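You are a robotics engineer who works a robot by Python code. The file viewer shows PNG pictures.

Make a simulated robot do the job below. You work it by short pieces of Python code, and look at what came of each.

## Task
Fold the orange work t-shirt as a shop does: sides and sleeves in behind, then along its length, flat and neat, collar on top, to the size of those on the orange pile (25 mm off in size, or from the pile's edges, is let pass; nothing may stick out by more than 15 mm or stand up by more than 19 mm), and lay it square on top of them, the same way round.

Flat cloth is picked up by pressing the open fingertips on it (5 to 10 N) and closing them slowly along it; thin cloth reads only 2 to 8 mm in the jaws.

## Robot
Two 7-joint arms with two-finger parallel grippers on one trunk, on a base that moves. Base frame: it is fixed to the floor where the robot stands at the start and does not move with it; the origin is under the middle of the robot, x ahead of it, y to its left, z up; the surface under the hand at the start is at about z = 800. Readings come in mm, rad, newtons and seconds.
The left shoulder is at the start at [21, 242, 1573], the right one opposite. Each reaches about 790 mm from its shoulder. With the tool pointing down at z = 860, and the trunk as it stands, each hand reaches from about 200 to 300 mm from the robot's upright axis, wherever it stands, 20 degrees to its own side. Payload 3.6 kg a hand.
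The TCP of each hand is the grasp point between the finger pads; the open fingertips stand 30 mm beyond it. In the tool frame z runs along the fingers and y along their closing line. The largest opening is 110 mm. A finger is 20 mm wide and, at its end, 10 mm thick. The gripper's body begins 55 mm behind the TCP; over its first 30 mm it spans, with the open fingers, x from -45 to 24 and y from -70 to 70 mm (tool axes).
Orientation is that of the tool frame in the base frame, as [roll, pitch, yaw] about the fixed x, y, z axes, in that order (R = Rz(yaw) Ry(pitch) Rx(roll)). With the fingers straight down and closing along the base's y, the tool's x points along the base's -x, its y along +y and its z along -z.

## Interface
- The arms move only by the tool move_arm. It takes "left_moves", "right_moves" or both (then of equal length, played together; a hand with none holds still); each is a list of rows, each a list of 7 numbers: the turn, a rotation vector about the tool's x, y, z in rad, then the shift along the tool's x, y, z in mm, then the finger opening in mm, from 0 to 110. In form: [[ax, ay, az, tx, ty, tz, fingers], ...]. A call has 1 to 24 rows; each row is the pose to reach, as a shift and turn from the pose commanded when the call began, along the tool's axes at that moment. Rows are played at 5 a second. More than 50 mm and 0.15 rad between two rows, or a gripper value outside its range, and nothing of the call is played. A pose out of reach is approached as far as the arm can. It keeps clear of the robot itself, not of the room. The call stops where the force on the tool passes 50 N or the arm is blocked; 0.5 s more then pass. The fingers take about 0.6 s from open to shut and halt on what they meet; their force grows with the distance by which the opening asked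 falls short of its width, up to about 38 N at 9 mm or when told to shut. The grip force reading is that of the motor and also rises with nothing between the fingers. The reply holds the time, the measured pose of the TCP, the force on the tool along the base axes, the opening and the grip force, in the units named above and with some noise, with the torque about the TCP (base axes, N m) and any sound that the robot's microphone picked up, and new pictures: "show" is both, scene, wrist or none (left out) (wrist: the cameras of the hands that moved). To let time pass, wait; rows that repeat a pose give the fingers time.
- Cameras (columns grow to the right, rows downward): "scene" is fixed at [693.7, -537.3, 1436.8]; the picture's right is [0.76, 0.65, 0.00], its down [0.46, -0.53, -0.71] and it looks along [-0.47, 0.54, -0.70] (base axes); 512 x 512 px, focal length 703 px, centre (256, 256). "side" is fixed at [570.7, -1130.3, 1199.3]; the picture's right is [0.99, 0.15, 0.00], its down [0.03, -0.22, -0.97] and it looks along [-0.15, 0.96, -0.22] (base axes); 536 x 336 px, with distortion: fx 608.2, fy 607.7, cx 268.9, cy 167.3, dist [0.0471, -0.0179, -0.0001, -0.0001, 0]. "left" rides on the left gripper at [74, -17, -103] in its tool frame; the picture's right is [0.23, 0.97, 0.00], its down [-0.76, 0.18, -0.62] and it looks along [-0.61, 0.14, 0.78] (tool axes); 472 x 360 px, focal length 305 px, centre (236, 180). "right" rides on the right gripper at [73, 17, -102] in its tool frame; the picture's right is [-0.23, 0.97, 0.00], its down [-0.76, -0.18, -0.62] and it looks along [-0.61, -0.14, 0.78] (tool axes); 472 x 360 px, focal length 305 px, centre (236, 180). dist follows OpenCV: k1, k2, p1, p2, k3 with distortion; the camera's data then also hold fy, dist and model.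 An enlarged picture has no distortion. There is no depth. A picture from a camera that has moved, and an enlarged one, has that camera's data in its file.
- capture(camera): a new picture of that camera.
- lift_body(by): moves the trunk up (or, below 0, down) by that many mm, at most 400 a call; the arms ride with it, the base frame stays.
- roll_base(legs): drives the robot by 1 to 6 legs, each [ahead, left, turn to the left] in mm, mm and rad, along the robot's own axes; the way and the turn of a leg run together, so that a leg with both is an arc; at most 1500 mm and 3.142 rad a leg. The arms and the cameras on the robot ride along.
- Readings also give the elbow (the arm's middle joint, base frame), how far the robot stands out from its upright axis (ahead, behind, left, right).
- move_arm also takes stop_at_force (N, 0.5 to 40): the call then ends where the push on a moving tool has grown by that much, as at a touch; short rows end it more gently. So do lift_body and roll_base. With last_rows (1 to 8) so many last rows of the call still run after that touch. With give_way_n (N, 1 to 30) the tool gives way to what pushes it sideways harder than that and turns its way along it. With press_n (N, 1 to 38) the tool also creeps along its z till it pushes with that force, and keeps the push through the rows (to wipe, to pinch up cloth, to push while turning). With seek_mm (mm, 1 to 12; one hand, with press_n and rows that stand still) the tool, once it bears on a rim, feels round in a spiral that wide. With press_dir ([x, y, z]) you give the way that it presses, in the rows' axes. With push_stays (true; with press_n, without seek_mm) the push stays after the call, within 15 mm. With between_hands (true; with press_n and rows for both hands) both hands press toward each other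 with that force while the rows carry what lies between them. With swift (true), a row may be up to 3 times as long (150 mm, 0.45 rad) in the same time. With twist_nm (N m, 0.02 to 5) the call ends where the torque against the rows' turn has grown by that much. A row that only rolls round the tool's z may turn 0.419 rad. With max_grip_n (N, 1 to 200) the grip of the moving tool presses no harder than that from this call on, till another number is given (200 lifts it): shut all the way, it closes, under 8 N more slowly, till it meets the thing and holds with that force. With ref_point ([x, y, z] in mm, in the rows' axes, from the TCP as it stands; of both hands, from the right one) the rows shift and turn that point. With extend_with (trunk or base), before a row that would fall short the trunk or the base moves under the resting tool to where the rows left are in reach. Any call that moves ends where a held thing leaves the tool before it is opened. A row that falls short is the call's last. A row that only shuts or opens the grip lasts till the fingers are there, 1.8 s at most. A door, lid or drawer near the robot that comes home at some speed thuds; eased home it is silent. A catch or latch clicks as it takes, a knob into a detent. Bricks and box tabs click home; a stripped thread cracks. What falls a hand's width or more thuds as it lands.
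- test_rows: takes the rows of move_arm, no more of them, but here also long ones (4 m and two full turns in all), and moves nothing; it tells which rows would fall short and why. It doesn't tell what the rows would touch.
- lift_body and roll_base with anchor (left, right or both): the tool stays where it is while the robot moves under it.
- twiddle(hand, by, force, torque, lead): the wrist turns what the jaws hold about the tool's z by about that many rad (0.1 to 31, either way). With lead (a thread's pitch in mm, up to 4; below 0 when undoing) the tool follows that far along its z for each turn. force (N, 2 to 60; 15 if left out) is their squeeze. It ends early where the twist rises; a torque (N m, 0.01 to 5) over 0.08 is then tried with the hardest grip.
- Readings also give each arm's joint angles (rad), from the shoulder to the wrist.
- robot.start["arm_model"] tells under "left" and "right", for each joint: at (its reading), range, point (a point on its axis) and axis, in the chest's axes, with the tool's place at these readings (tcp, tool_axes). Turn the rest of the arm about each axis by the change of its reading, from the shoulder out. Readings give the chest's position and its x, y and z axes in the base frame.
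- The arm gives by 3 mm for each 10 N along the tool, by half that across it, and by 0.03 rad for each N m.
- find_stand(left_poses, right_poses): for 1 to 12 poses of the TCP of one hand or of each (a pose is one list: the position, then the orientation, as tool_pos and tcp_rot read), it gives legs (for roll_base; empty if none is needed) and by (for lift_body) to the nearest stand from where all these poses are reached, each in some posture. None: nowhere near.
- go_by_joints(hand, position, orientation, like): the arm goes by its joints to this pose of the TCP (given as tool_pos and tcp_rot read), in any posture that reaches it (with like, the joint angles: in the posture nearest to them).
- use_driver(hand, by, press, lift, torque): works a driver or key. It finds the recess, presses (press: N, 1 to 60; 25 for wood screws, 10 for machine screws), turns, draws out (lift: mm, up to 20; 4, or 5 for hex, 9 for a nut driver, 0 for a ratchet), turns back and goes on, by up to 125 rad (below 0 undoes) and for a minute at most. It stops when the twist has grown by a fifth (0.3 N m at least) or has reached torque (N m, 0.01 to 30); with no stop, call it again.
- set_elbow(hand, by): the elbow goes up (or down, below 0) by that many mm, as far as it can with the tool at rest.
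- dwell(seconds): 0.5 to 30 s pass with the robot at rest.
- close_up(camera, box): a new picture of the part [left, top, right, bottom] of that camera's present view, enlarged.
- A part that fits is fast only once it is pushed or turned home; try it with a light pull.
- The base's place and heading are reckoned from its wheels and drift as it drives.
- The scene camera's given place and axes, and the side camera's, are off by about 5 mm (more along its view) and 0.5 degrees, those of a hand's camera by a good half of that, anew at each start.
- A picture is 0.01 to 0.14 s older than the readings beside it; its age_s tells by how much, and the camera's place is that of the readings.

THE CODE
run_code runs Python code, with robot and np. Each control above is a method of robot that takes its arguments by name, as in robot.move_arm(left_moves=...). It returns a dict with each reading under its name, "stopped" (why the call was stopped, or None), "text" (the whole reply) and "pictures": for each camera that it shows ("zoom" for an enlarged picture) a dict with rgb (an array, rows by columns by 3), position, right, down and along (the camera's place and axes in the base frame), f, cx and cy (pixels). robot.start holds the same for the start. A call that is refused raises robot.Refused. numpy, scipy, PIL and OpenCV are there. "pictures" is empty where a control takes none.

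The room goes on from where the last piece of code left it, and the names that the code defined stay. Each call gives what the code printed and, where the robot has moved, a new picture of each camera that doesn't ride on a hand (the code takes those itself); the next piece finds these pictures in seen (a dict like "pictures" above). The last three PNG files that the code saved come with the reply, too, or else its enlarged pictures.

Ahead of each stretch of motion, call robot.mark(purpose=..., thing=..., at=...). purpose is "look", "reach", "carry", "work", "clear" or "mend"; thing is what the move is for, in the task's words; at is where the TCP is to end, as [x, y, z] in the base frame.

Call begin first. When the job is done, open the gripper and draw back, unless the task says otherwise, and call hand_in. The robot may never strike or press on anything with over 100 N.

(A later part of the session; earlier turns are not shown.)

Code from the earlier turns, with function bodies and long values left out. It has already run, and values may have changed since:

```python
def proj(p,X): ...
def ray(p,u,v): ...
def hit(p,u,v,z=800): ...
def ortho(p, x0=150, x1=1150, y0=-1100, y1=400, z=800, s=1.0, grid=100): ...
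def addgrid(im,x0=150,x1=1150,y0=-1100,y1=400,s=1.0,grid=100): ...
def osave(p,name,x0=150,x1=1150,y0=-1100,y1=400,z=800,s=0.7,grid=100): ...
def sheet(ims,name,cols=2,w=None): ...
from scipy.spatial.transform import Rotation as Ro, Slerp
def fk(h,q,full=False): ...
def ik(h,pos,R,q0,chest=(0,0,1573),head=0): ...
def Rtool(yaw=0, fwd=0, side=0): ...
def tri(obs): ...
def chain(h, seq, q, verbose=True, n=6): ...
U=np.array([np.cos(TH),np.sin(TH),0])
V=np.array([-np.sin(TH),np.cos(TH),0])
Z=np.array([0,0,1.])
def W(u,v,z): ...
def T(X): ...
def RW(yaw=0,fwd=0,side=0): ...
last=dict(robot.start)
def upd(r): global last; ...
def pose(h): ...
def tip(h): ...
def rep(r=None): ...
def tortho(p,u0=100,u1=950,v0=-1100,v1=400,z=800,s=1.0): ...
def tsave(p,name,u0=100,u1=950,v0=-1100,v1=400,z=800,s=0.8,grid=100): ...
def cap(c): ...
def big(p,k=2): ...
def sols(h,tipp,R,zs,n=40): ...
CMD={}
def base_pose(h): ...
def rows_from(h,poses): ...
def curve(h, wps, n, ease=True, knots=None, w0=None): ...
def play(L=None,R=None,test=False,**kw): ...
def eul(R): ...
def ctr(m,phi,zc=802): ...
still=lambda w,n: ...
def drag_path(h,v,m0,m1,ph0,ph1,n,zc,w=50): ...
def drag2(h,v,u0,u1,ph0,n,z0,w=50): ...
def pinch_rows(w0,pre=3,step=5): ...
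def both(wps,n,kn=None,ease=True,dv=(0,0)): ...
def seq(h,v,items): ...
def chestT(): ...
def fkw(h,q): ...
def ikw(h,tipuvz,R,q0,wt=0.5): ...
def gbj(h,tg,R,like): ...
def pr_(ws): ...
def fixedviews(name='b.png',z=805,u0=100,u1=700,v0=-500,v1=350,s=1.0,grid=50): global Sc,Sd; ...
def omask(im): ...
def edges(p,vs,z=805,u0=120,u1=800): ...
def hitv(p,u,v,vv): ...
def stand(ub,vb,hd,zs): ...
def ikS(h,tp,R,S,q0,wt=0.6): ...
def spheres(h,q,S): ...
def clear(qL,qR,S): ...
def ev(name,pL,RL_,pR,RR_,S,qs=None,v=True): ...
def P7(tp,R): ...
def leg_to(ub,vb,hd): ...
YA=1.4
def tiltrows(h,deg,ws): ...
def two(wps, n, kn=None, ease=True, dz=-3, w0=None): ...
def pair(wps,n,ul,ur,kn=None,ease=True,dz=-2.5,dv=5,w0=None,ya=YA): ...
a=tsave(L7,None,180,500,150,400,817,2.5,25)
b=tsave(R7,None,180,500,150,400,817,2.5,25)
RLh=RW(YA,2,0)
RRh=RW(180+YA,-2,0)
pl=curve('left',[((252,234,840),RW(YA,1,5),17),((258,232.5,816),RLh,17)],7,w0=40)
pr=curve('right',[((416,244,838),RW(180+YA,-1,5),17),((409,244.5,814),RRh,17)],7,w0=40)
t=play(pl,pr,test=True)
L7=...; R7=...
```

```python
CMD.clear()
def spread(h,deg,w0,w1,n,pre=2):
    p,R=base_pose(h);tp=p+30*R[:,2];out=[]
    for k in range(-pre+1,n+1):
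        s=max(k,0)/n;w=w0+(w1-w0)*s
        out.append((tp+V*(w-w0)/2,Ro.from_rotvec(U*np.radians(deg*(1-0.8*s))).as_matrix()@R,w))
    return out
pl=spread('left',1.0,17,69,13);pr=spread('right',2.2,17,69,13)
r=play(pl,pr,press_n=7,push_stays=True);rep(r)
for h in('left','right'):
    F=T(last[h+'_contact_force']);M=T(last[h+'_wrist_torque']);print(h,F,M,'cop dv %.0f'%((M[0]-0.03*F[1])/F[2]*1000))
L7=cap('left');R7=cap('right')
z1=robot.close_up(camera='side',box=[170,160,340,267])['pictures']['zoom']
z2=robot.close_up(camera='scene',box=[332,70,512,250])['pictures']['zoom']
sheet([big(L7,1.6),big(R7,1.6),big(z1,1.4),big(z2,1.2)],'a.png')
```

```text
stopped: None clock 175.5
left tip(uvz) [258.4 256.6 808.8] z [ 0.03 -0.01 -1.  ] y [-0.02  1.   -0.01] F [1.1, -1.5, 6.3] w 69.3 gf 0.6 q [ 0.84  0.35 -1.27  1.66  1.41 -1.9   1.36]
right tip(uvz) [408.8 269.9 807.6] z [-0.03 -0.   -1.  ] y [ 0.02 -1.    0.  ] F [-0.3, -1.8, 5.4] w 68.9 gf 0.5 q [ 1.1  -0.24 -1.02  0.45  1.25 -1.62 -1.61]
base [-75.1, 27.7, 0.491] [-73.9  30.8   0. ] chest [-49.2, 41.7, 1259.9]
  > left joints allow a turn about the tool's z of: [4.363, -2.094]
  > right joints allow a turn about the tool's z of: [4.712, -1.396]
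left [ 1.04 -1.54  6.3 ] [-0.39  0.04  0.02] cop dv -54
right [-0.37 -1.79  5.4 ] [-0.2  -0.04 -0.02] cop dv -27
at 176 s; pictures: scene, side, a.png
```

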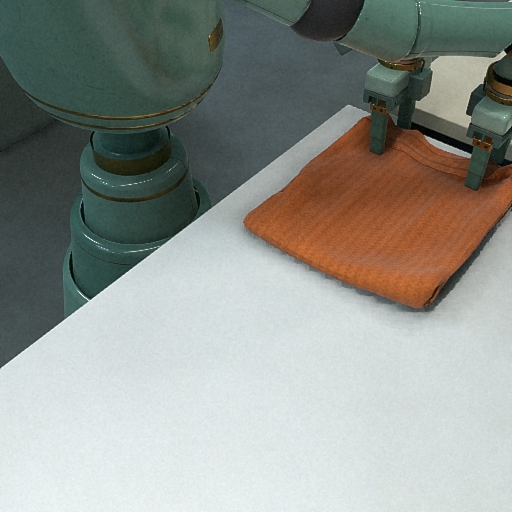

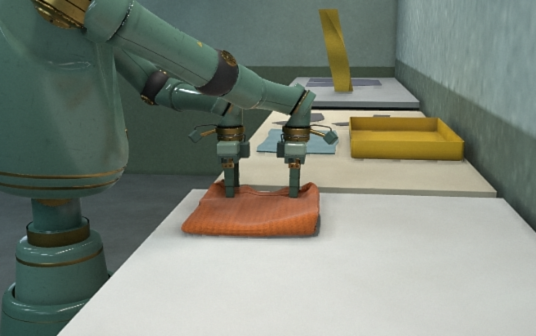

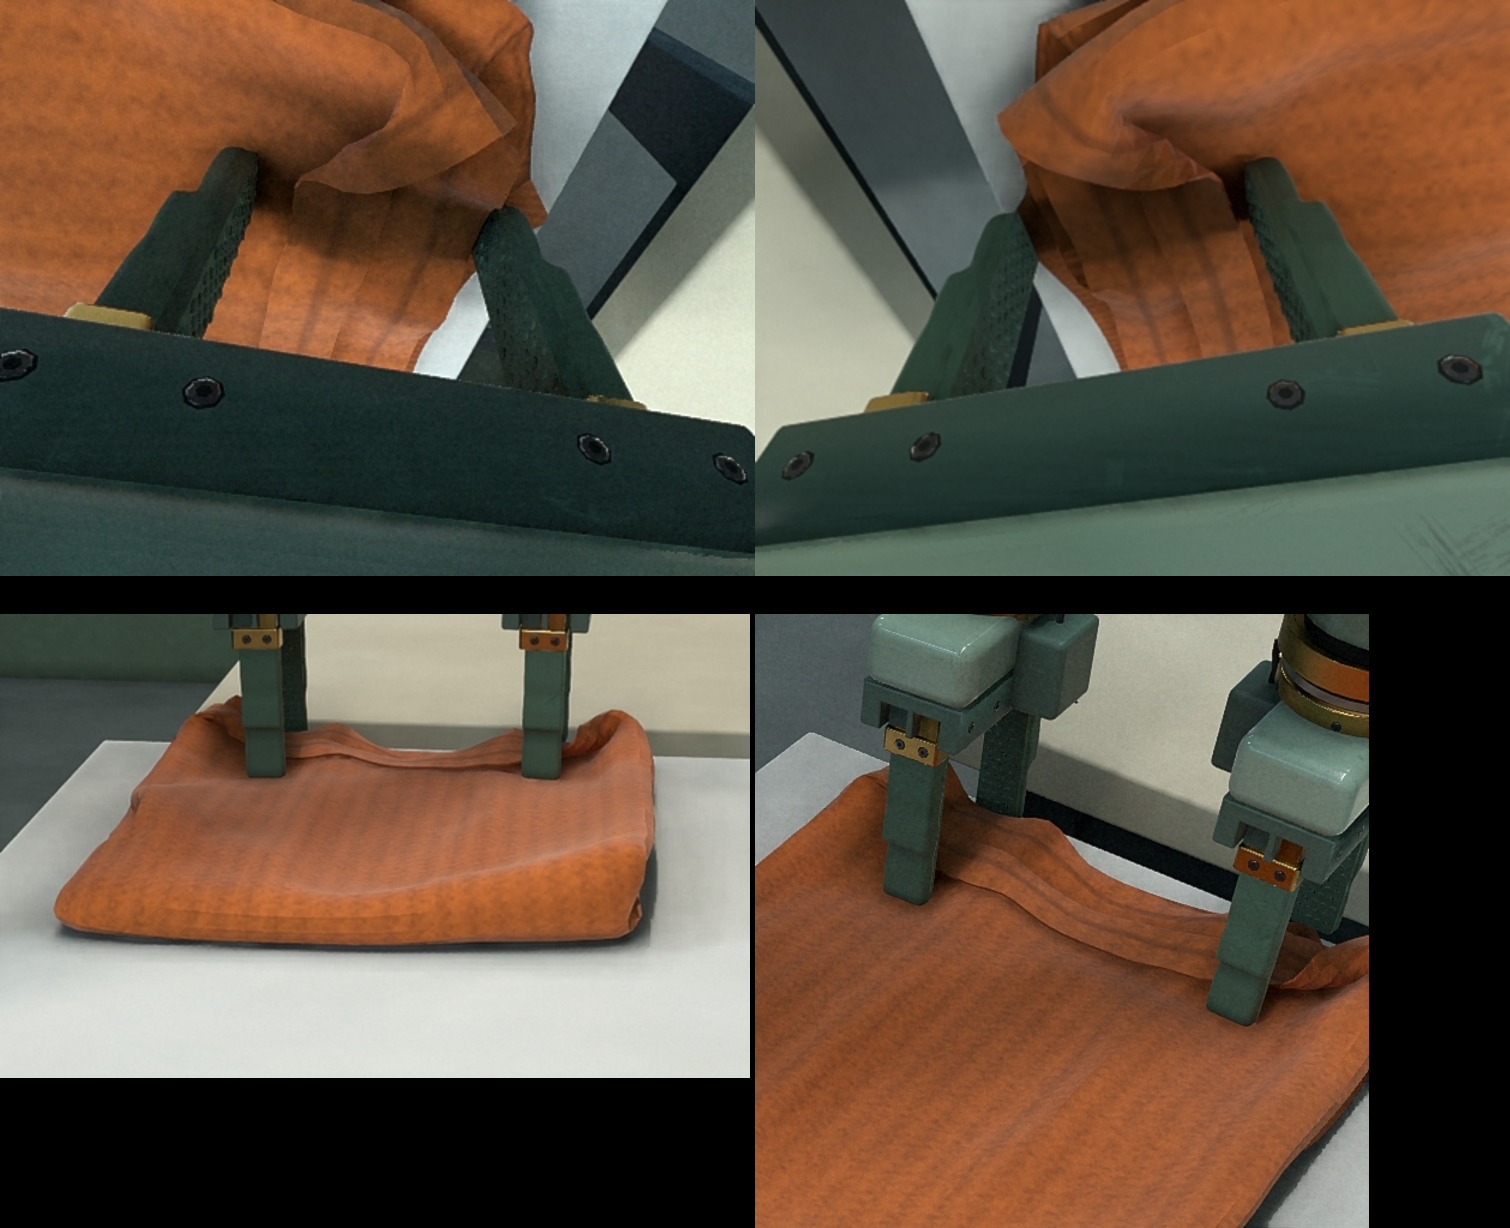

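```python
def Rg(yaw,side,fwd=0):
    # lean about the closing axis first (fwd), then toward -v/+v (side)
    return Rtool(yaw,fwd,side)
qs0=(np.array(last['left_joint angles']),np.array(last['right_joint angles']))
for ub in(-85,):
  for hd in(15,20,25,30):
    for vb in(260,320,380,440):
        S=stand(ub,vb,hd,1260);out=[]
        qs,e,c=ev('',(236,232,810),Rg(0,0),(437,247,808),Rg(180,0),S,qs0,v=False);out.append('spread %d(%d,%d)'%(e,c[0],c[1]))
        for sd,fw in((-35,0),(-45,0),(-45,15),(-45,25)):
            q2,e,c=ev('',(236,312,808),Rg(0,sd,fw*0.5),(437,312,808),Rg(180,sd,fw),S,qs,v=False);out.append('gap%d/%d %d(%d,%d)'%(sd,fw,e,c[0],c[1]))
        print(ub,hd,vb,' | '.join(out))
```

```text
-85 15 260 spread 0(47,42) | gap-35/0 22(54,46) | gap-45/0 44(57,44) | gap-45/15 21(44,39) | gap-45/25 7(27,34)
-85 15 320 spread 1(41,20) | gap-35/0 0(49,63) | gap-45/0 16(47,43) | gap-45/15 0(39,51) | gap-45/25 0(18,39)
-85 15 380 spread 43(81,15) | gap-35/0 0(56,52) | gap-45/0 0(50,55) | gap-45/15 0(32,37) | gap-45/25 0(13,26)
-85 15 440 spread 85(100,9) | gap-35/0 0(40,47) | gap-45/0 0(35,50) | gap-45/15 0(9,38) | gap-45/25 0(0,28)
-85 20 260 spread 0(53,26) | gap-35/0 7(48,48) | gap-45/0 29(56,44) | gap-45/15 6(45,39) | gap-45/25 0(25,49)
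-85 20 320 spread 18(68,16) | gap-35/0 0(62,63) | gap-45/0 2(47,53) | gap-45/15 0(39,51) | gap-45/25 0(19,39)
-85 20 380 spread 59(99,9) | gap-35/0 0(52,51) | gap-45/0 0(46,55) | gap-45/15 0(22,37) | gap-45/25 0(5,26)
-85 20 440 spread 100(122,1) | gap-35/0 0(45,27) | gap-45/0 0(46,29) | gap-45/15 0(13,37) | gap-45/25 0(-1,27)
-85 25 260 spread 0(58,11) | gap-35/0 0(62,77) | gap-45/0 16(55,54) | gap-45/15 0(45,64) | gap-45/25 0(26,66)
-85 25 320 spread 34(90,11) | gap-35/0 0(68,62) | gap-45/0 0(56,65) | gap-45/15 0(40,51) | gap-45/25 0(14,39)
-85 25 380 spread 74(120,1) | gap-35/0 0(66,40) | gap-45/0 0(62,38) | gap-45/15 0(40,36) | gap-45/25 0(3,25)
-85 25 440 spread 114(142,-17) | gap-35/0 0(59,5) | gap-45/0 0(68,8) | gap-45/15 0(35,20) | gap-45/25 0(-3,18)
-85 30 260 spread 12(75,14) | gap-35/0 0(71,77) | gap-45/0 2(56,67) | gap-45/15 0(41,78) | gap-45/25 0(25,66)
-85 30 320 spread 49(118,4) | gap-35/0 0(78,50) | gap-45/0 0(69,51) | gap-45/15 0(49,51) | gap-45/25 0(24,39)
-85 30 380 spread 88(141,-15) | gap-35/0 0(78,19) | gap-45/0 0(80,18) | gap-45/15 0(55,31) | gap-45/25 0(32,24)
-85 30 440 spread 127(161,-41) | gap-35/0 0(72,7) | gap-45/0 0(80,-14) | gap-45/15 0(49,-1) | gap-45/25 0(-2,0)
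at 176 s; pictures: none, as the robot has not moved
```

```python
CMD.clear()
pl=curve('left',[((256,252,846),RW(YA,1,0),69)],4);pr=curve('right',[((412,262,846),RW(180+YA,-1,0),69)],4)
r=play(pl,pr)
lg=leg_to(-74,245,25.5);lg[2]=0.0;print(lg)
r=upd(robot.roll_base(legs=[lg],anchor='both'));CMD.clear();rep(r)
L7=cap('left');R7=cap('right')
sheet([big(L7,1.6),big(R7,1.6)],'a.png')
a=tsave(L7,None,180,500,150,400,820,2.5,25);b=tsave(R7,None,180,500,150,400,820,2.5,25)
sheet([a,b],'b.png')
```

```text
[92.62123846328242, 193.18867448975726, 0.0]
stopped: None clock 182.5
left tip(uvz) [255.4 255.4 843.4] z [ 0.02  0.01 -1.  ] y [-0.04  1.    0.01] F [0.1, 0.6, -0.3] w 69.1 gf 0.1 q [ 0.89 -0.21 -1.47  1.42  1.46 -2.08  1.82]
right tip(uvz) [411.1 265.6 842.8] z [-0.02  0.01 -1.  ] y [ 0.03 -1.   -0.01] F [-0.2, -0.2, 0.1] w 68.7 gf 0.0 q [ 0.74  0.57 -0.9   1.67  1.57 -2.07 -1.22]
base [-87.6, 242.2, 0.498] [-77.6 245.6   0. ] chest [-59.3, 257.0, 1259.9]
at 183 s; pictures: scene, side, a.png, b.png
```

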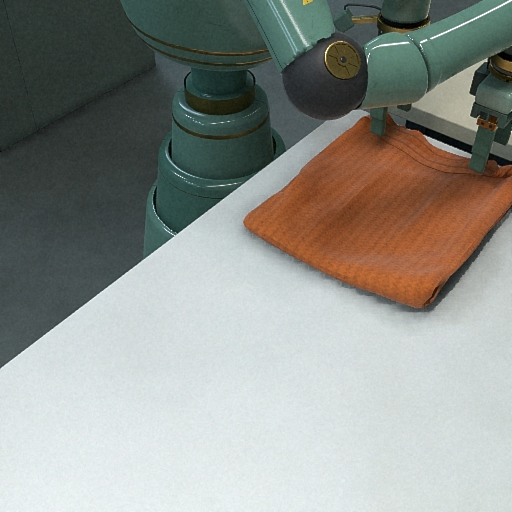

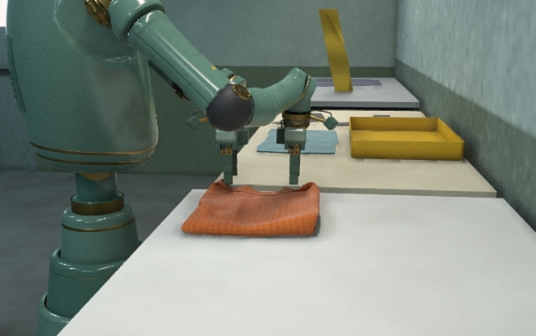

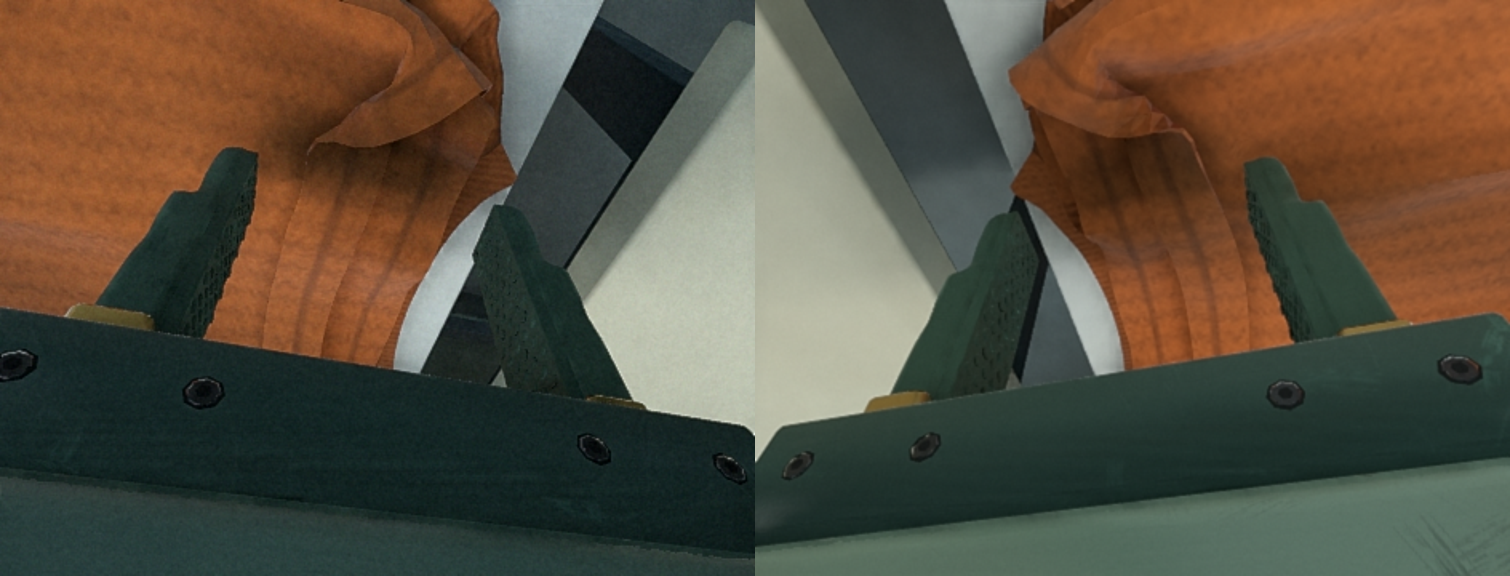

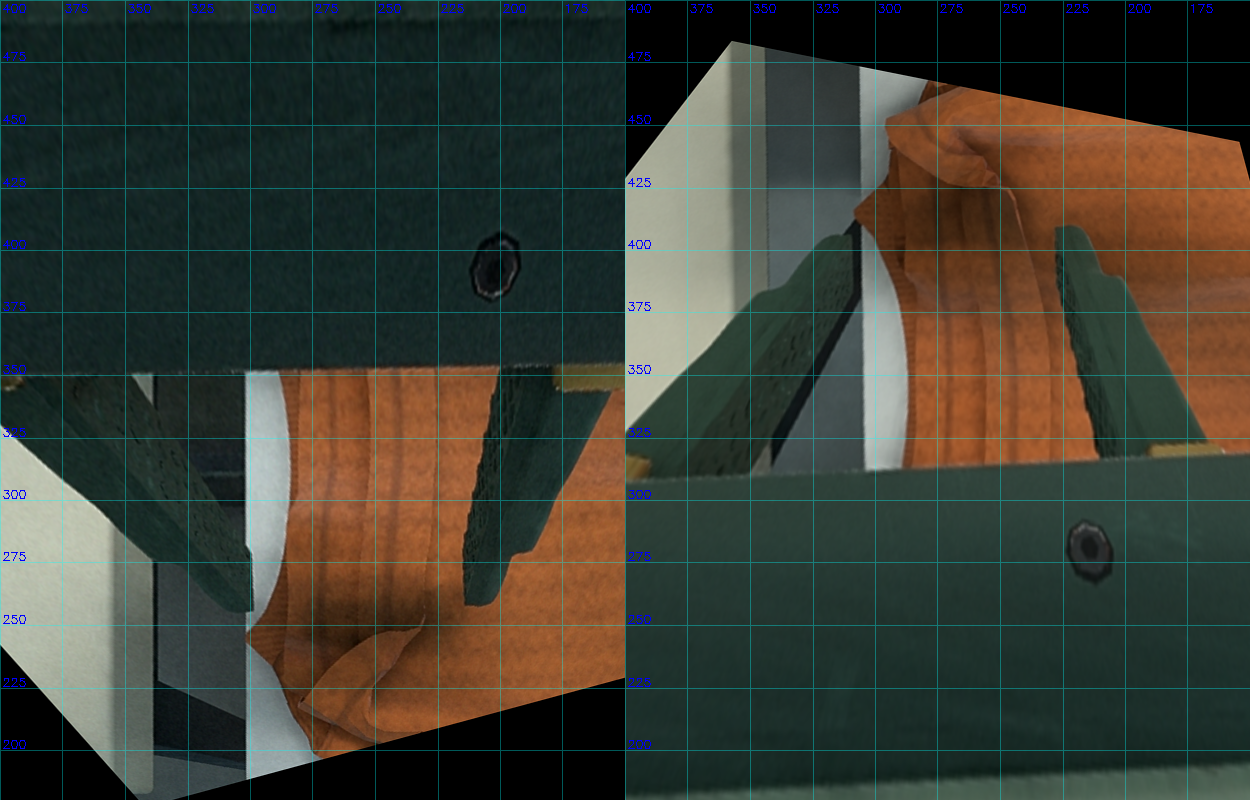

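```python
pl=curve('left',[((243,226,842),RW(YA,0,0),8),((238,220,817),RW(YA,0,4),8)],7,w0=50)
pr=curve('right',[((430,239,842),RW(180+YA,0,0),8),((435,234,815),RW(180+YA,0,4),8)],7,w0=50)
t=play(pl,pr,test=True)
if 'every row' in t['text']:
    robot.mark(purpose='mend',thing='orange work t-shirt: smooth the turned-back hem',at=[float(x) for x in W(238,250,840)])
    r=play(pl,pr)
    CMD.clear()
    r=upd(robot.move_arm(left_moves=still(8,6),right_moves=still(8,6),press_n=6,push_stays=True));rep(r)
    L6=cap('left');R6=cap('right')
    CMD.clear()
    def spread(h,deg,w0,w1,n,pre=1):
        p,R=base_pose(h);tp=p+30*R[:,2];out=[]
        for k in range(-pre+1,n+1):
            s=max(k,0)/n;w=w0+(w1-w0)*s;a=np.radians(4+deg*s)
            out.append((tp+V*(w-w0)/2+Z*((w/2+4)*np.sin(a)-(w0/2+4)*np.sin(np.radians(4))),Ro.from_rotvec(U*np.radians(deg*s)).as_matrix()@R,w))
        return out
    pl=spread('left',-3,8,76,15);pr=spread('right',-3,8,74,15)
    r=play(pl,pr,press_n=6,push_stays=True);rep(r)
    L7=cap('left');R7=cap('right')
    sheet([big(L6,1.6),big(R6,1.6),big(L7,1.6),big(R7,1.6)],'a.png')
    z1=robot.close_up(camera='side',box=[170,160,340,267])['pictures']['zoom']
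    z2=robot.close_up(camera='scene',box=[332,70,512,250])['pictures']['zoom']
    sheet([big(z1,1.4),big(z2,1.2)],'b.png')
```

```text
every row is in reach
stopped: None clock 186.7
left tip(uvz) [237.5 219.8 811.3] z [ 0.    0.06 -1.  ] y [-0.02  1.    0.06] F [-0.6, 1.3, 4.7] w 8.2 gf 0.1 q [ 0.83 -0.33 -1.55  1.25  1.38 -2.02  1.8 ]
right tip(uvz) [434.6 235.3 809.4] z [ 0.    0.07 -1.  ] y [ 0.03 -1.   -0.07] F [-0.3, -1.5, 5.8] w 7.6 gf 0.1 q [ 0.65  0.63 -0.83  1.61  1.43 -1.84 -1.46]
base [-87.6, 242.1, 0.498] [-77.6 245.5   0. ] chest [-59.8, 256.8, 1259.7]
  > left joints allow a turn about the tool's z of: [4.712, -0.175]
  > right joints allow a turn about the tool's z of: [4.538, -1.571]
stopped: None clock 190.3
left tip(uvz) [237.5 252.5 810.4] z [ 0.    0.01 -1.  ] y [-0.02  1.    0.01] F [0.3, -1.2, 4.9] w 75.6 gf 0.2 q [ 0.83 -0.19 -1.51  1.4   1.38 -1.99  1.77]
right tip(uvz) [435.  268.  808.8] z [ 0.    0.01 -1.  ] y [ 0.02 -1.   -0.01] F [-0.2, -1.9, 5.6] w 74.3 gf 0.8 q [ 0.73  0.52 -0.89  1.51  1.42 -1.93 -1.39]
base [-87.6, 242.1, 0.498] [-77.6 245.5   0. ] chest [-59.8, 256.6, 1259.6]
  > left joints allow a turn about the tool's z of: [4.712, -1.222]
  > right joints allow a turn about the tool's z of: [4.712, -1.571]
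at 190 s; pictures: scene, side, a.png, b.png
```

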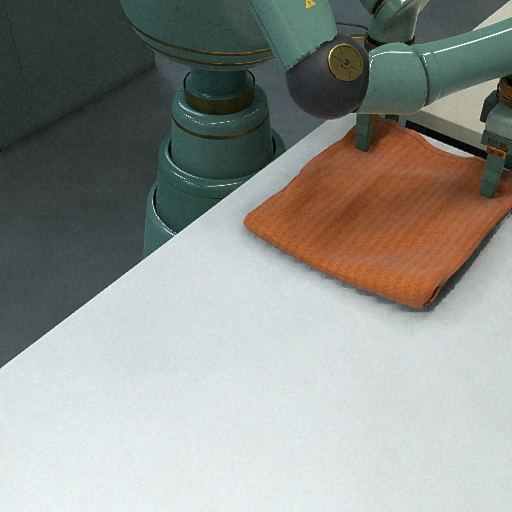

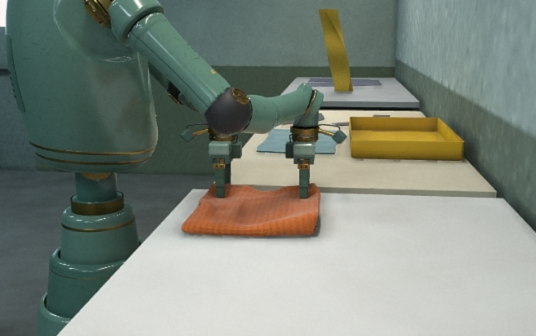

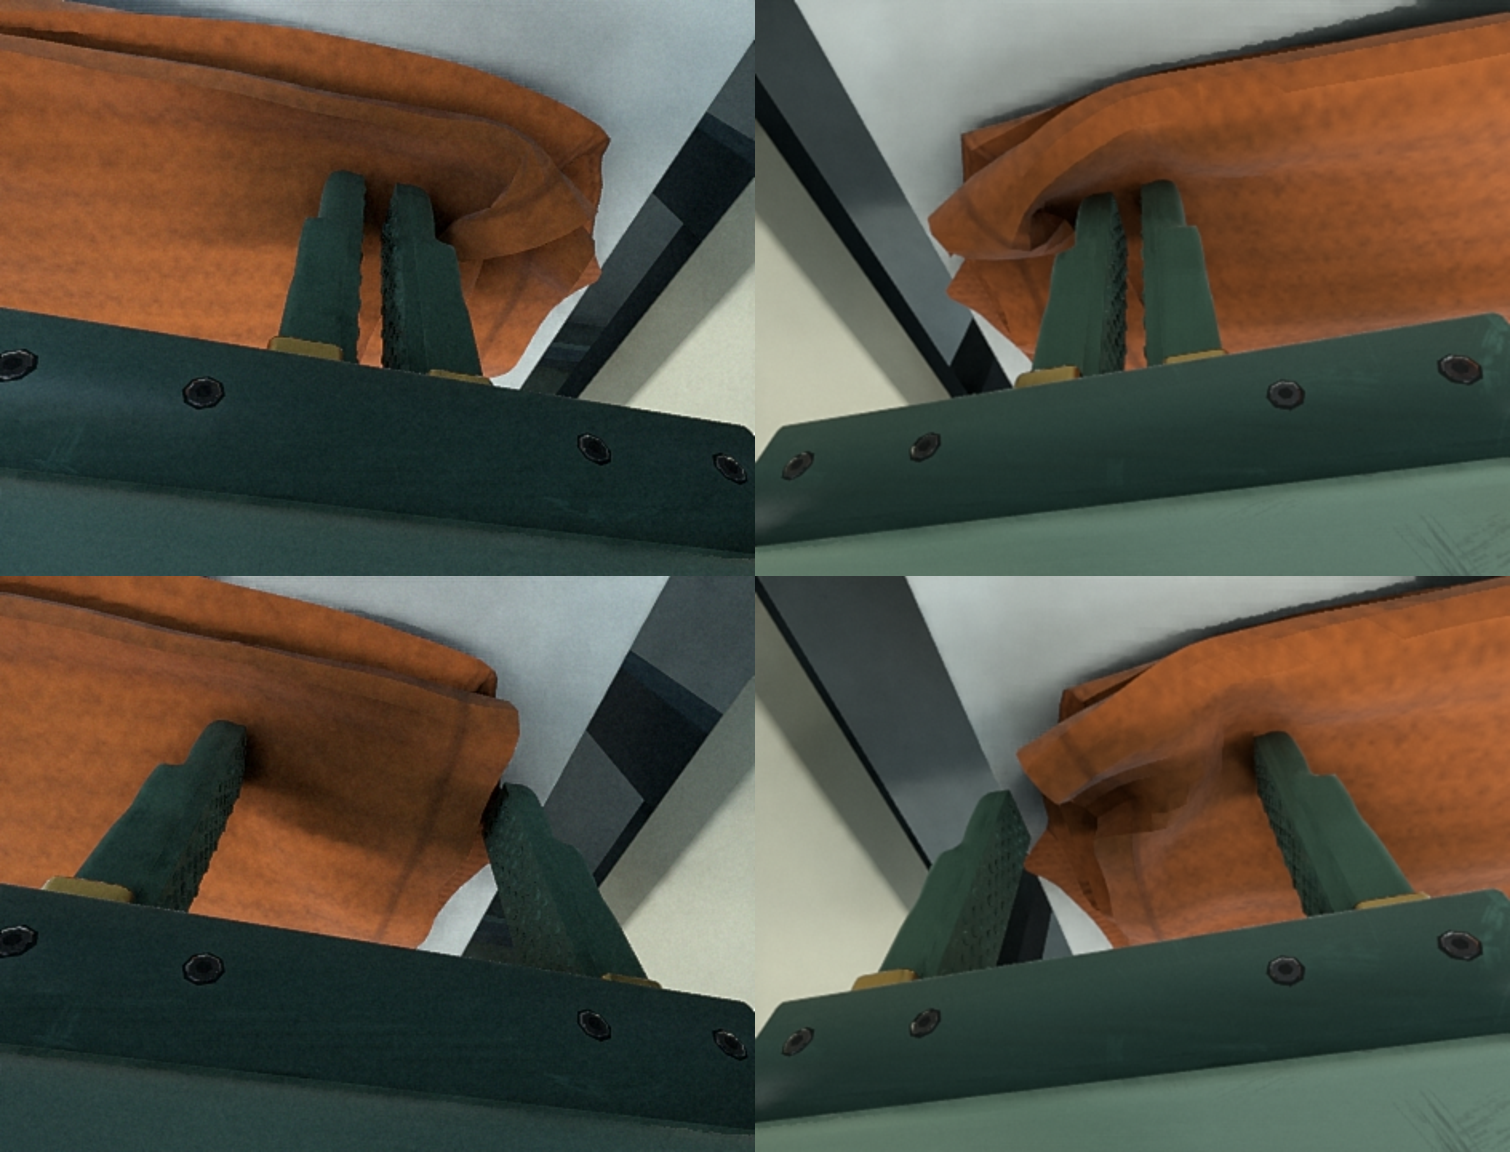

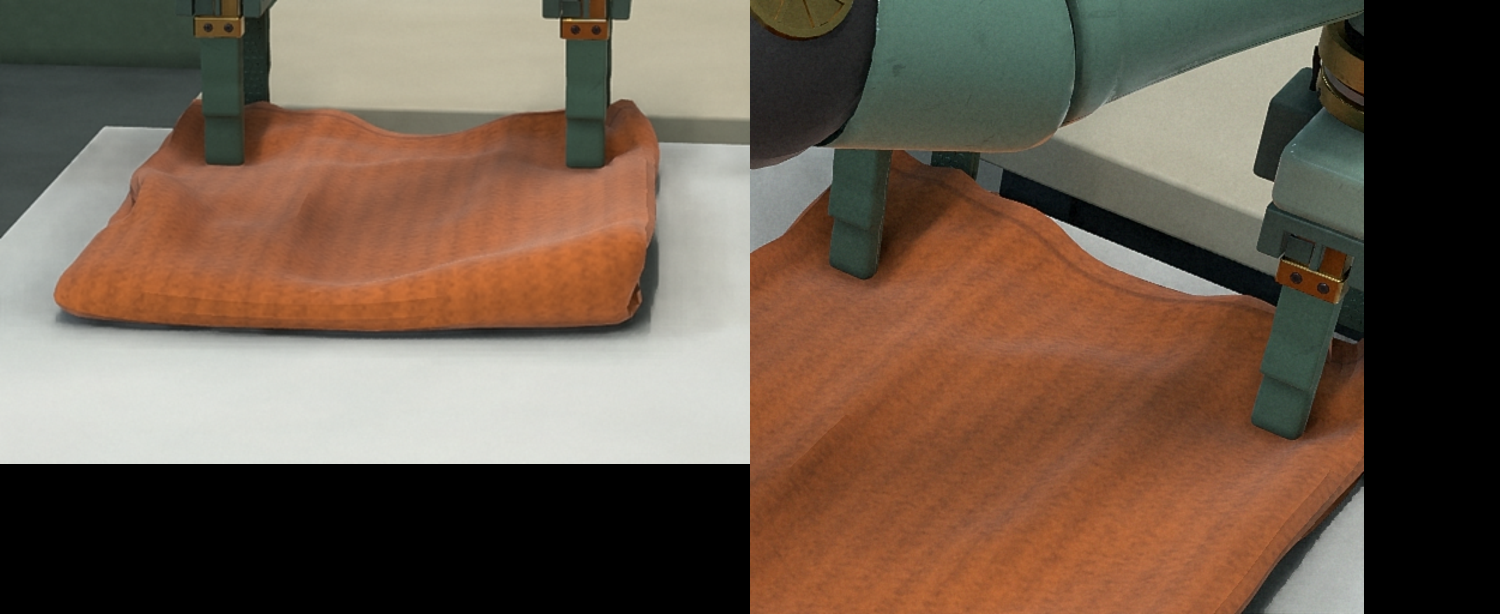

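```python
a=tsave(L7,None,180,300,200,400,802,3.5,10);b=tsave(R7,None,380,500,200,400,802,3.5,10)
a2=tsave(L7,None,180,300,200,400,820,3.5,10);b2=tsave(R7,None,380,500,200,400,820,3.5,10)
sheet([a,b,a2,b2],'a.png')
z3=robot.close_up(camera='left',box=[230,0,472,185])['pictures']['zoom']
z4=robot.close_up(camera='right',box=[110,40,340,215])['pictures']['zoom']
sheet([big(z3,1.6),big(z4,1.6)],'b.png')
```

```text
at 190 s; pictures: a.png, b.png
```

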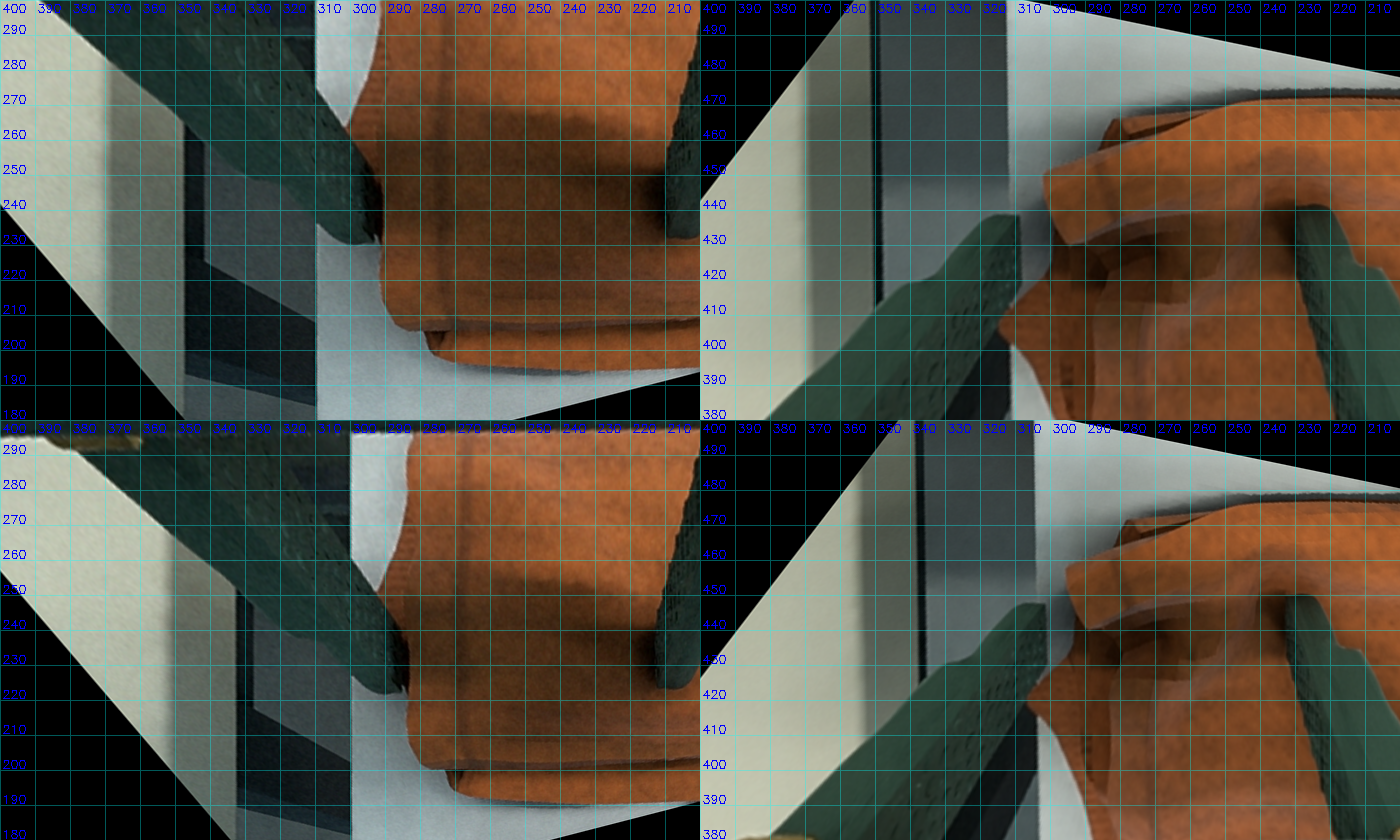

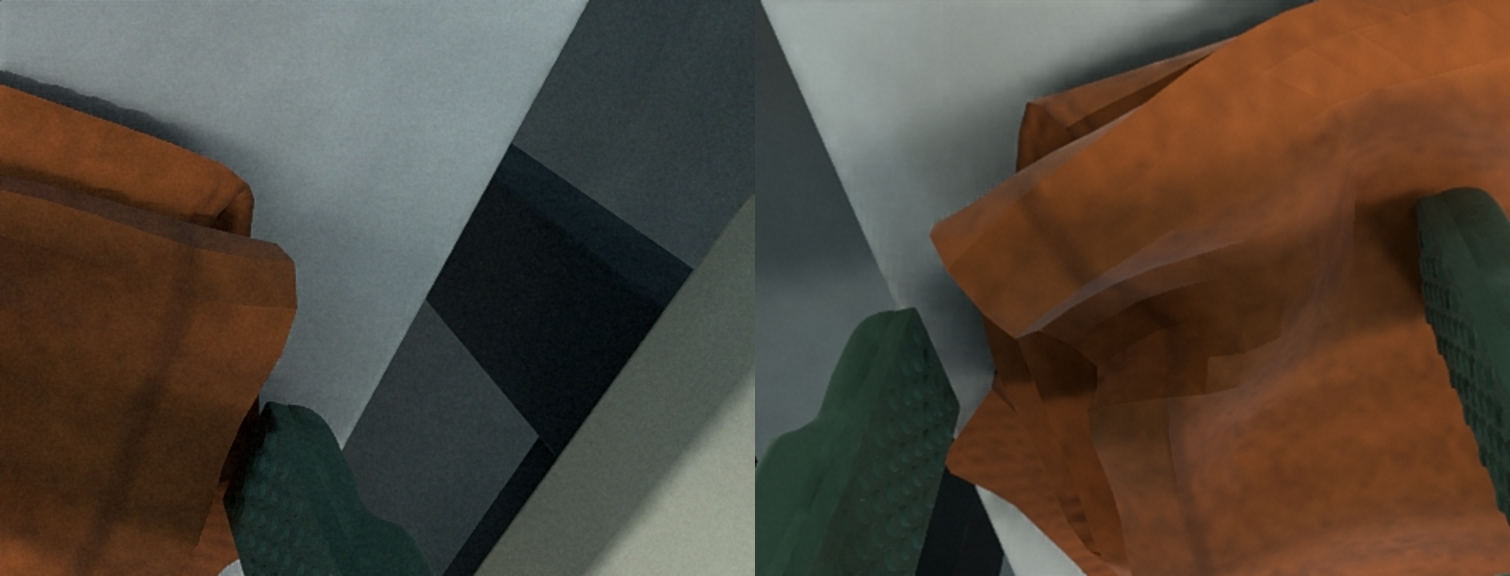

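```python
CMD.clear()
def slide(h,dv,n):
    p,R=base_pose(h);tp=p+30*R[:,2];w=last[h+'_gripper_width']
    return [(tp+V*dv*s,R,76 if h=='left' else 74) for s in 0.5-0.5*np.cos(np.pi*np.linspace(0,1,n+1)[1:])]
robot.mark(purpose='work',thing='orange work t-shirt: slide the folded end over the table edge to grip it',at=[float(x) for x in W(238,305,840)])
r=play(slide('left',54,11),slide('right',49,11),press_n=6,push_stays=True);rep(r)
L7=cap('left');R7=cap('right')
a=tsave(L7,None,180,300,220,420,800,3.5,10);b=tsave(R7,None,380,500,220,420,800,3.5,10)
sheet([a,b],'a.png')
sheet([big(L7,1.6),big(R7,1.6)],'b.png')
```

```text
stopped: None clock 193.1
left tip(uvz) [237.6 307.1 810.3] z [ 0.    0.01 -1.  ] y [-0.02  1.    0.01] F [0.1, -1.4, 5.0] w 75.6 gf 1.4 q [ 0.86 -0.03 -1.48  1.53  1.41 -2.    1.73]
right tip(uvz) [434.9 316.3 808.4] z [ 0.    0.01 -1.  ] y [ 0.03 -1.   -0.01] F [-0.1, -1.9, 5.6] w 74.3 gf 1.4 q [ 0.8   0.38 -0.92  1.37  1.39 -1.93 -1.37]
base [-87.6, 242.1, 0.498] [-77.6 245.5   0. ] chest [-59.9, 256.5, 1259.7]
  > left joints allow a turn about the tool's z of: [4.712, -1.396]
  > right joints allow a turn about the tool's z of: [4.887, -1.571]
at 193 s; pictures: scene, side, a.png, b.png
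```

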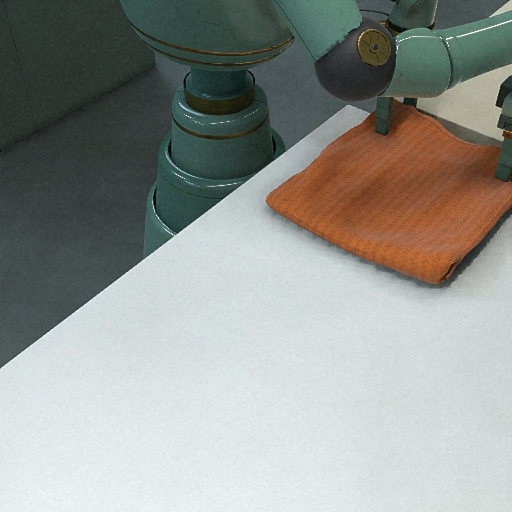

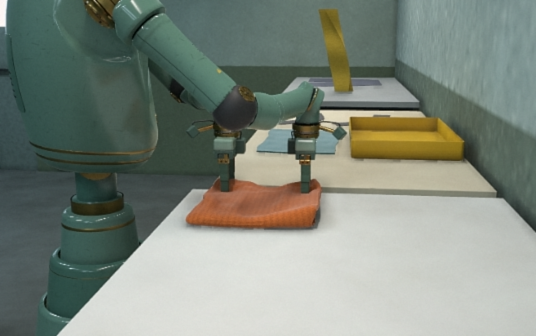

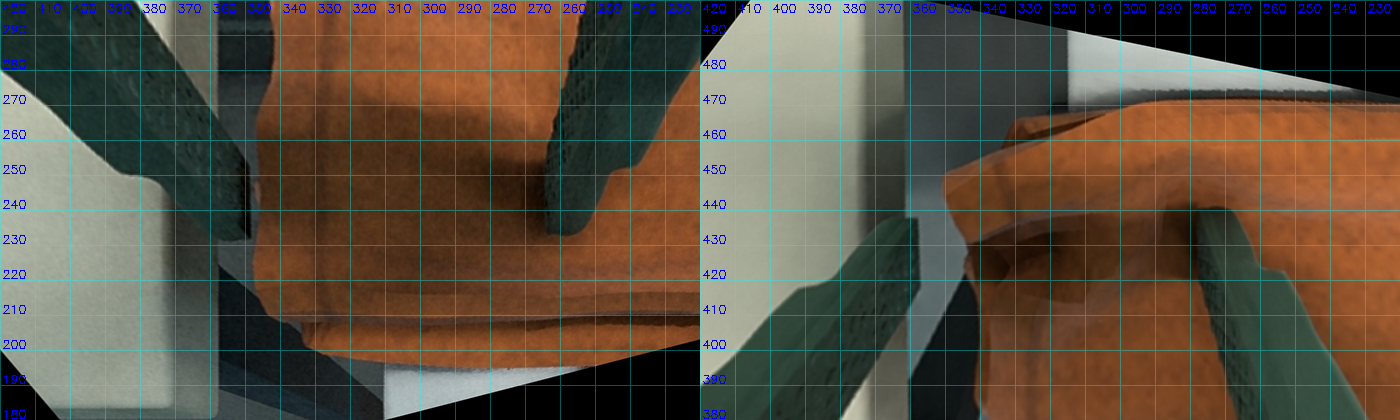

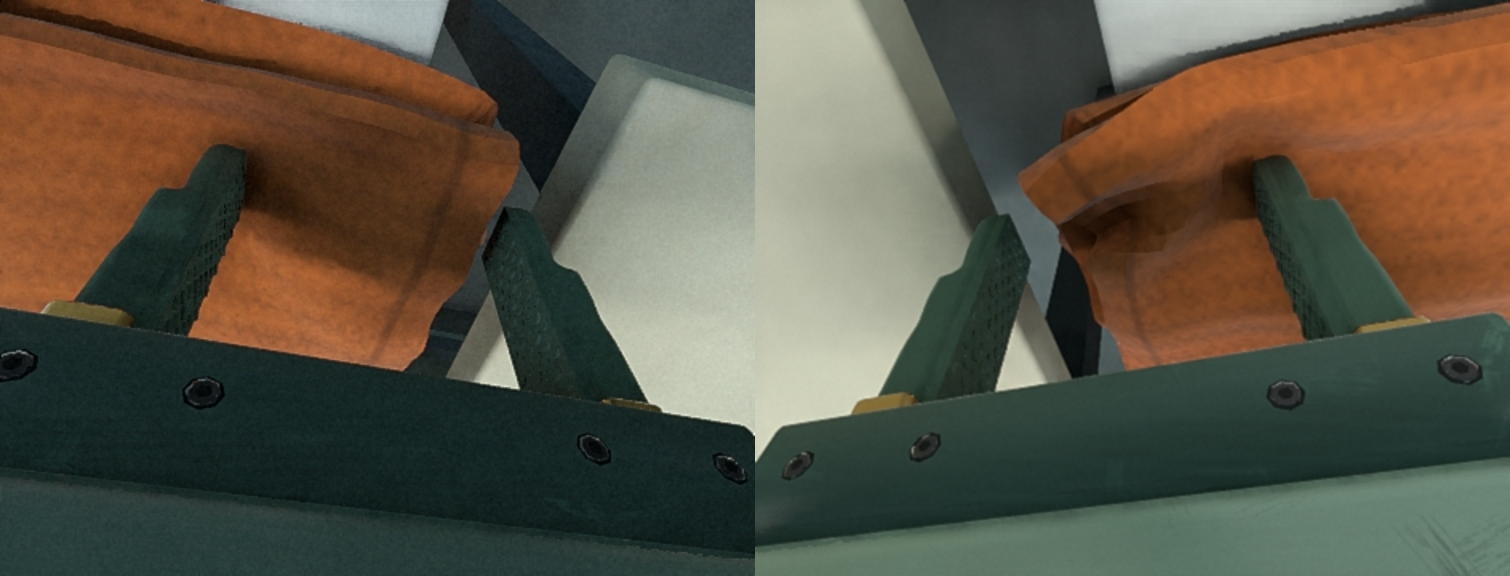

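```python
def gp(h,u,Lv,Lz,phi,w,fwd):
    R=RW(0 if h=='left' else 180,fwd,-phi);a=np.radians(phi)
    return (W(u,Lv-w/2*np.cos(a),Lz+w/2*np.sin(a)),R,w)
def gseq(h,items):
    return [gp(h,*it) for it in items]
CMD.clear()
# u, lower pad tip v, z, lean, opening, fwd
il=[(237,346,818,2,76,0),(235,349,824,8,78,1),(231,354,826,15,84,2),(227,359,825,22,92,3),(224,362,821,29,100,4),(223,361,816,35,100,4)]
ir=[(435,355,816,2,74,0),(437,357,822,8,78,2),(439,359,824,15,84,5),(442,362,824,22,92,8),(444,364,821,29,100,10),(444,363,816,35,100,10)]
pl=gseq('left',il);pr=gseq('right',ir)
fl=gseq('left',[(223,331,772,35,100,4),(223,316,803,44,60,4),(223,312,810,44,8,4)]);fr=gseq('right',[(444,333,772,35,100,10),(444,319,803,44,60,10),(444,315,810,44,8,10)])
t=play(pl+fl,pr+fr,test=True)
if 'every row' in t['text']:
    robot.mark(purpose='reach',thing='orange work t-shirt: grip the folded end over the gap',at=[float(x) for x in W(221,330,834)])
    r=play(pl,pr);rep(r)
    L7=cap('left');R7=cap('right')
    z3=robot.close_up(camera='left',box=[170,0,420,191])['pictures']['zoom']
    z4=robot.close_up(camera='right',box=[52,0,302,191])['pictures']['zoom']
    sheet([big(L7,1.6),big(R7,1.6),big(z3,1.6),big(z4,1.6)],'b.png')
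```

```text
every row is in reach
stopped: None clock 194.9
left tip(uvz) [223.2 320.9 842.5] z [ 0.07 -0.56 -0.82] y [-0.    0.82 -0.57] F [0.3, 0.0, -0.1] w 100.2 gf 0.1 q [ 0.65  0.33 -1.18  1.8   1.47 -1.48  1.16]
right tip(uvz) [444.1 322.8 842.5] z [ 0.17 -0.55 -0.81] y [ 0.   -0.83  0.56] F [-0.2, -0.5, 0.1] w 100.4 gf 0.0 q [ 1.03  0.02 -1.19  0.89  1.49 -2.5  -1.  ]
base [-87.6, 242.1, 0.498] [-77.6 245.5   0. ] chest [-59.1, 256.4, 1259.8]
  > left joints allow a turn about the tool's z of: [4.189, -1.745]
  > right joints allow a turn about the tool's z of: [4.538, -1.92]
at 195 s; pictures: scene, side, b.png
```

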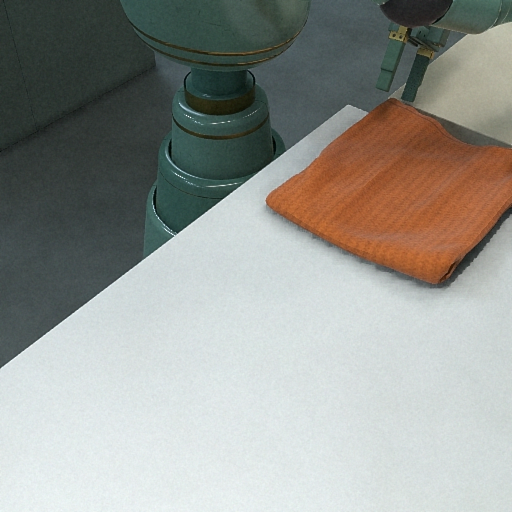

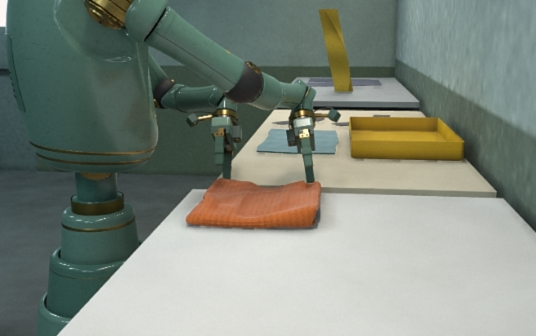

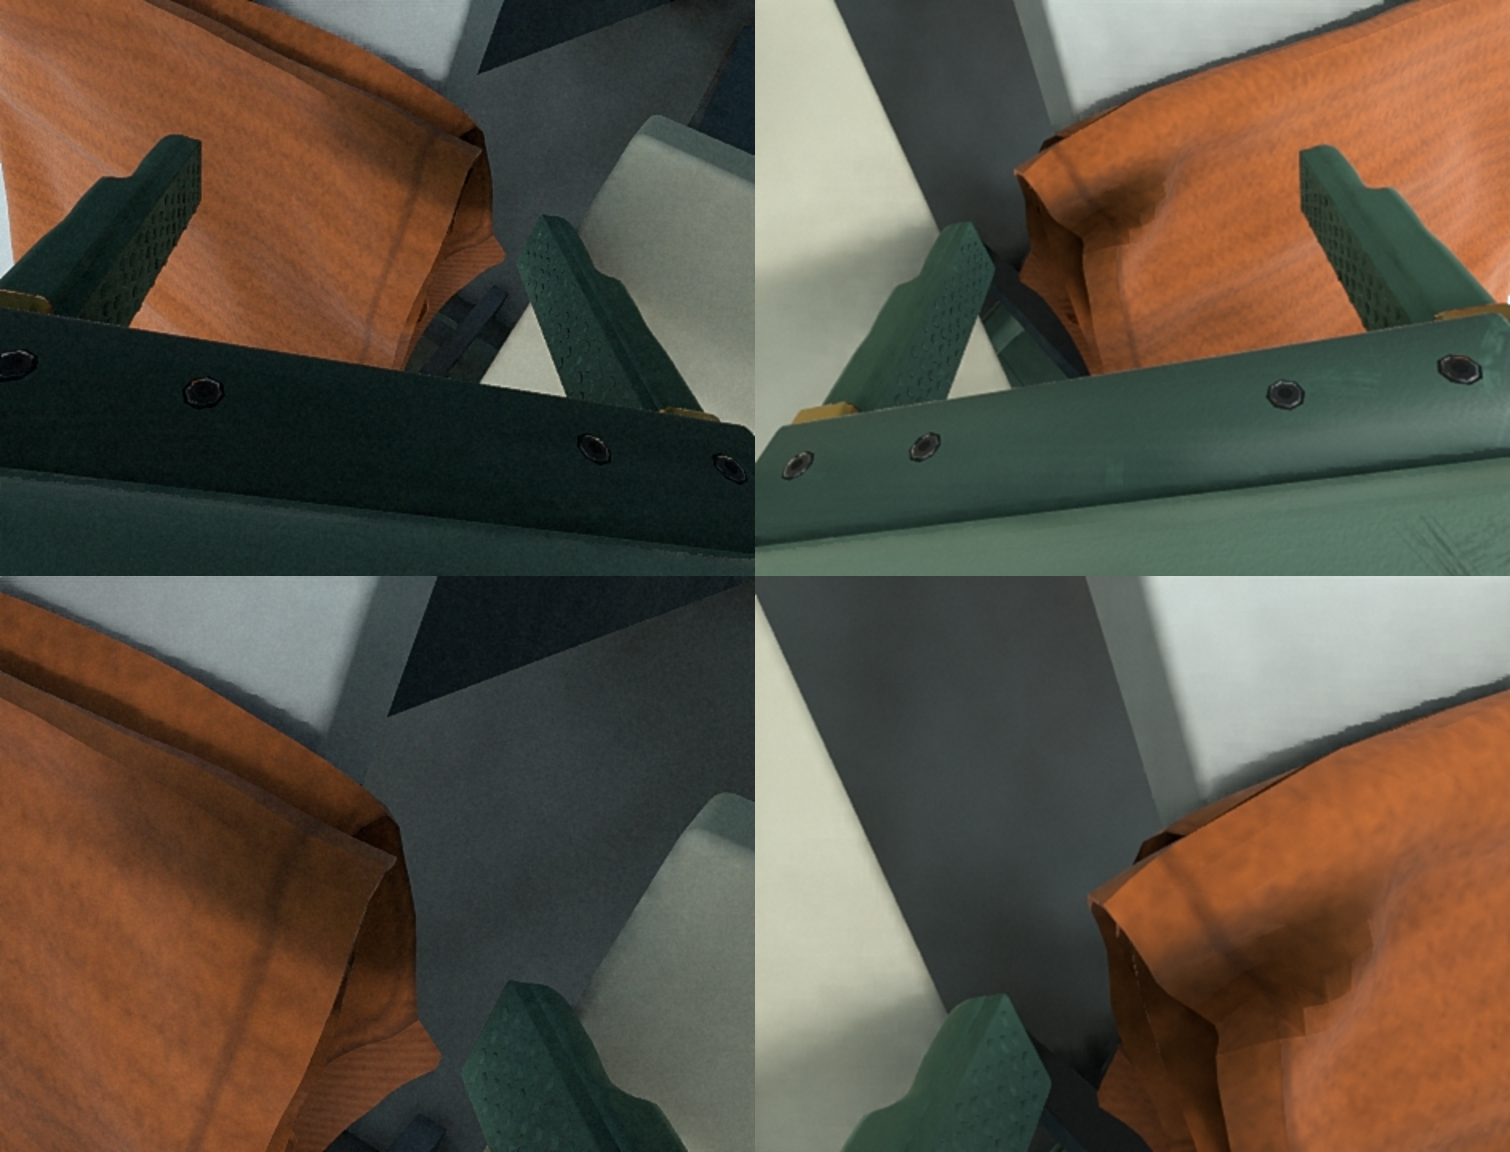

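```python
def hitu(p,u,v,uu):
    d=T(ray(p,u,v));o=T(p['position']);return (o+d*(uu-o[0])/d[0]).round(1)
print('cams',T(L7['position']).round(),T(R7['position']).round())
for nm,px,us in(('peak',(505,258),(248,252,256)),('base',(493,232),(232,236,240)),('corner',(482,132),(193,197,201)),('hem corner',(480,150),(198,202,206))):
    print('L',nm,[hitu(L7,px[0]/1.6,px[1]/1.6,u) for u in us])
for nm,px,us in(('peak',(1019,277),(404,408,412)),('base',(1030,248),(420,424,428)),('corner',(1040,150),(463,467,471)),('hem corner',(1016,173),(455,459,463))):
    print('R',nm,[hitu(R7,(px[0]-755)/1.6,px[1]/1.6,u) for u in us])
print('edges L',T(hit(L7,465/1.6,8/1.6,800)),T(hit(L7,445/1.6,80/1.6,800)),T(hit(L7,580/1.6,225/1.6,800)),T(hit(L7,483/1.6,380/1.6,800)))
print('edges R',T(hit(R7,(1043-755)/1.6,8/1.6,800)),T(hit(R7,(1072-755)/1.6,108/1.6,800)),T(hit(R7,(838-755)/1.6,5/1.6,800)),T(hit(R7,(1010-755)/1.6,383/1.6,800)))
```

```text
cams [141. 378. 957.] [494. 390. 970.]
L peak [array([248. , 354.3, 791.8]), array([252. , 353.4, 785.6]), array([256. , 352.5, 779.5])]
L base [array([232. , 348.3, 805.9]), array([236. , 347. , 799.3]), array([240. , 345.7, 792.7])]
L corner [array([193. , 337.7, 827.9]), array([197. , 334.6, 818.1]), array([201. , 331.5, 808.2])]
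L hem corner [array([198. , 339. , 827.6]), array([202. , 336.3, 818.5]), array([206. , 333.6, 809.5])]
R peak [array([404. , 345.8, 757.5]), array([408. , 347.7, 766.9]), array([412. , 349.7, 776.3])]
R base [array([420. , 339.5, 770.8]), array([424. , 342.2, 781.5]), array([428. , 344.9, 792.2])]
R corner [array([463. , 331.5, 799.7]), array([467. , 338.9, 821.4]), array([471. , 346.3, 843.1])]
R hem corner [array([455. , 338.1, 784. ]), array([459. , 343.4, 802.9]), array([463. , 348.6, 821.8])]
edges L [172.6  309.26 800.  ] [194.32 310.22 800.  ] [217.1  371.97 800.  ] [303.41 372.13 800.  ]
edges R [504.94 316.02 800.  ] [473.09 315.42 800.  ] [516.17 374.05 800.  ] [381.95 373.01 800.  ]
at 195 s; pictures: none, as the robot has not moved
```

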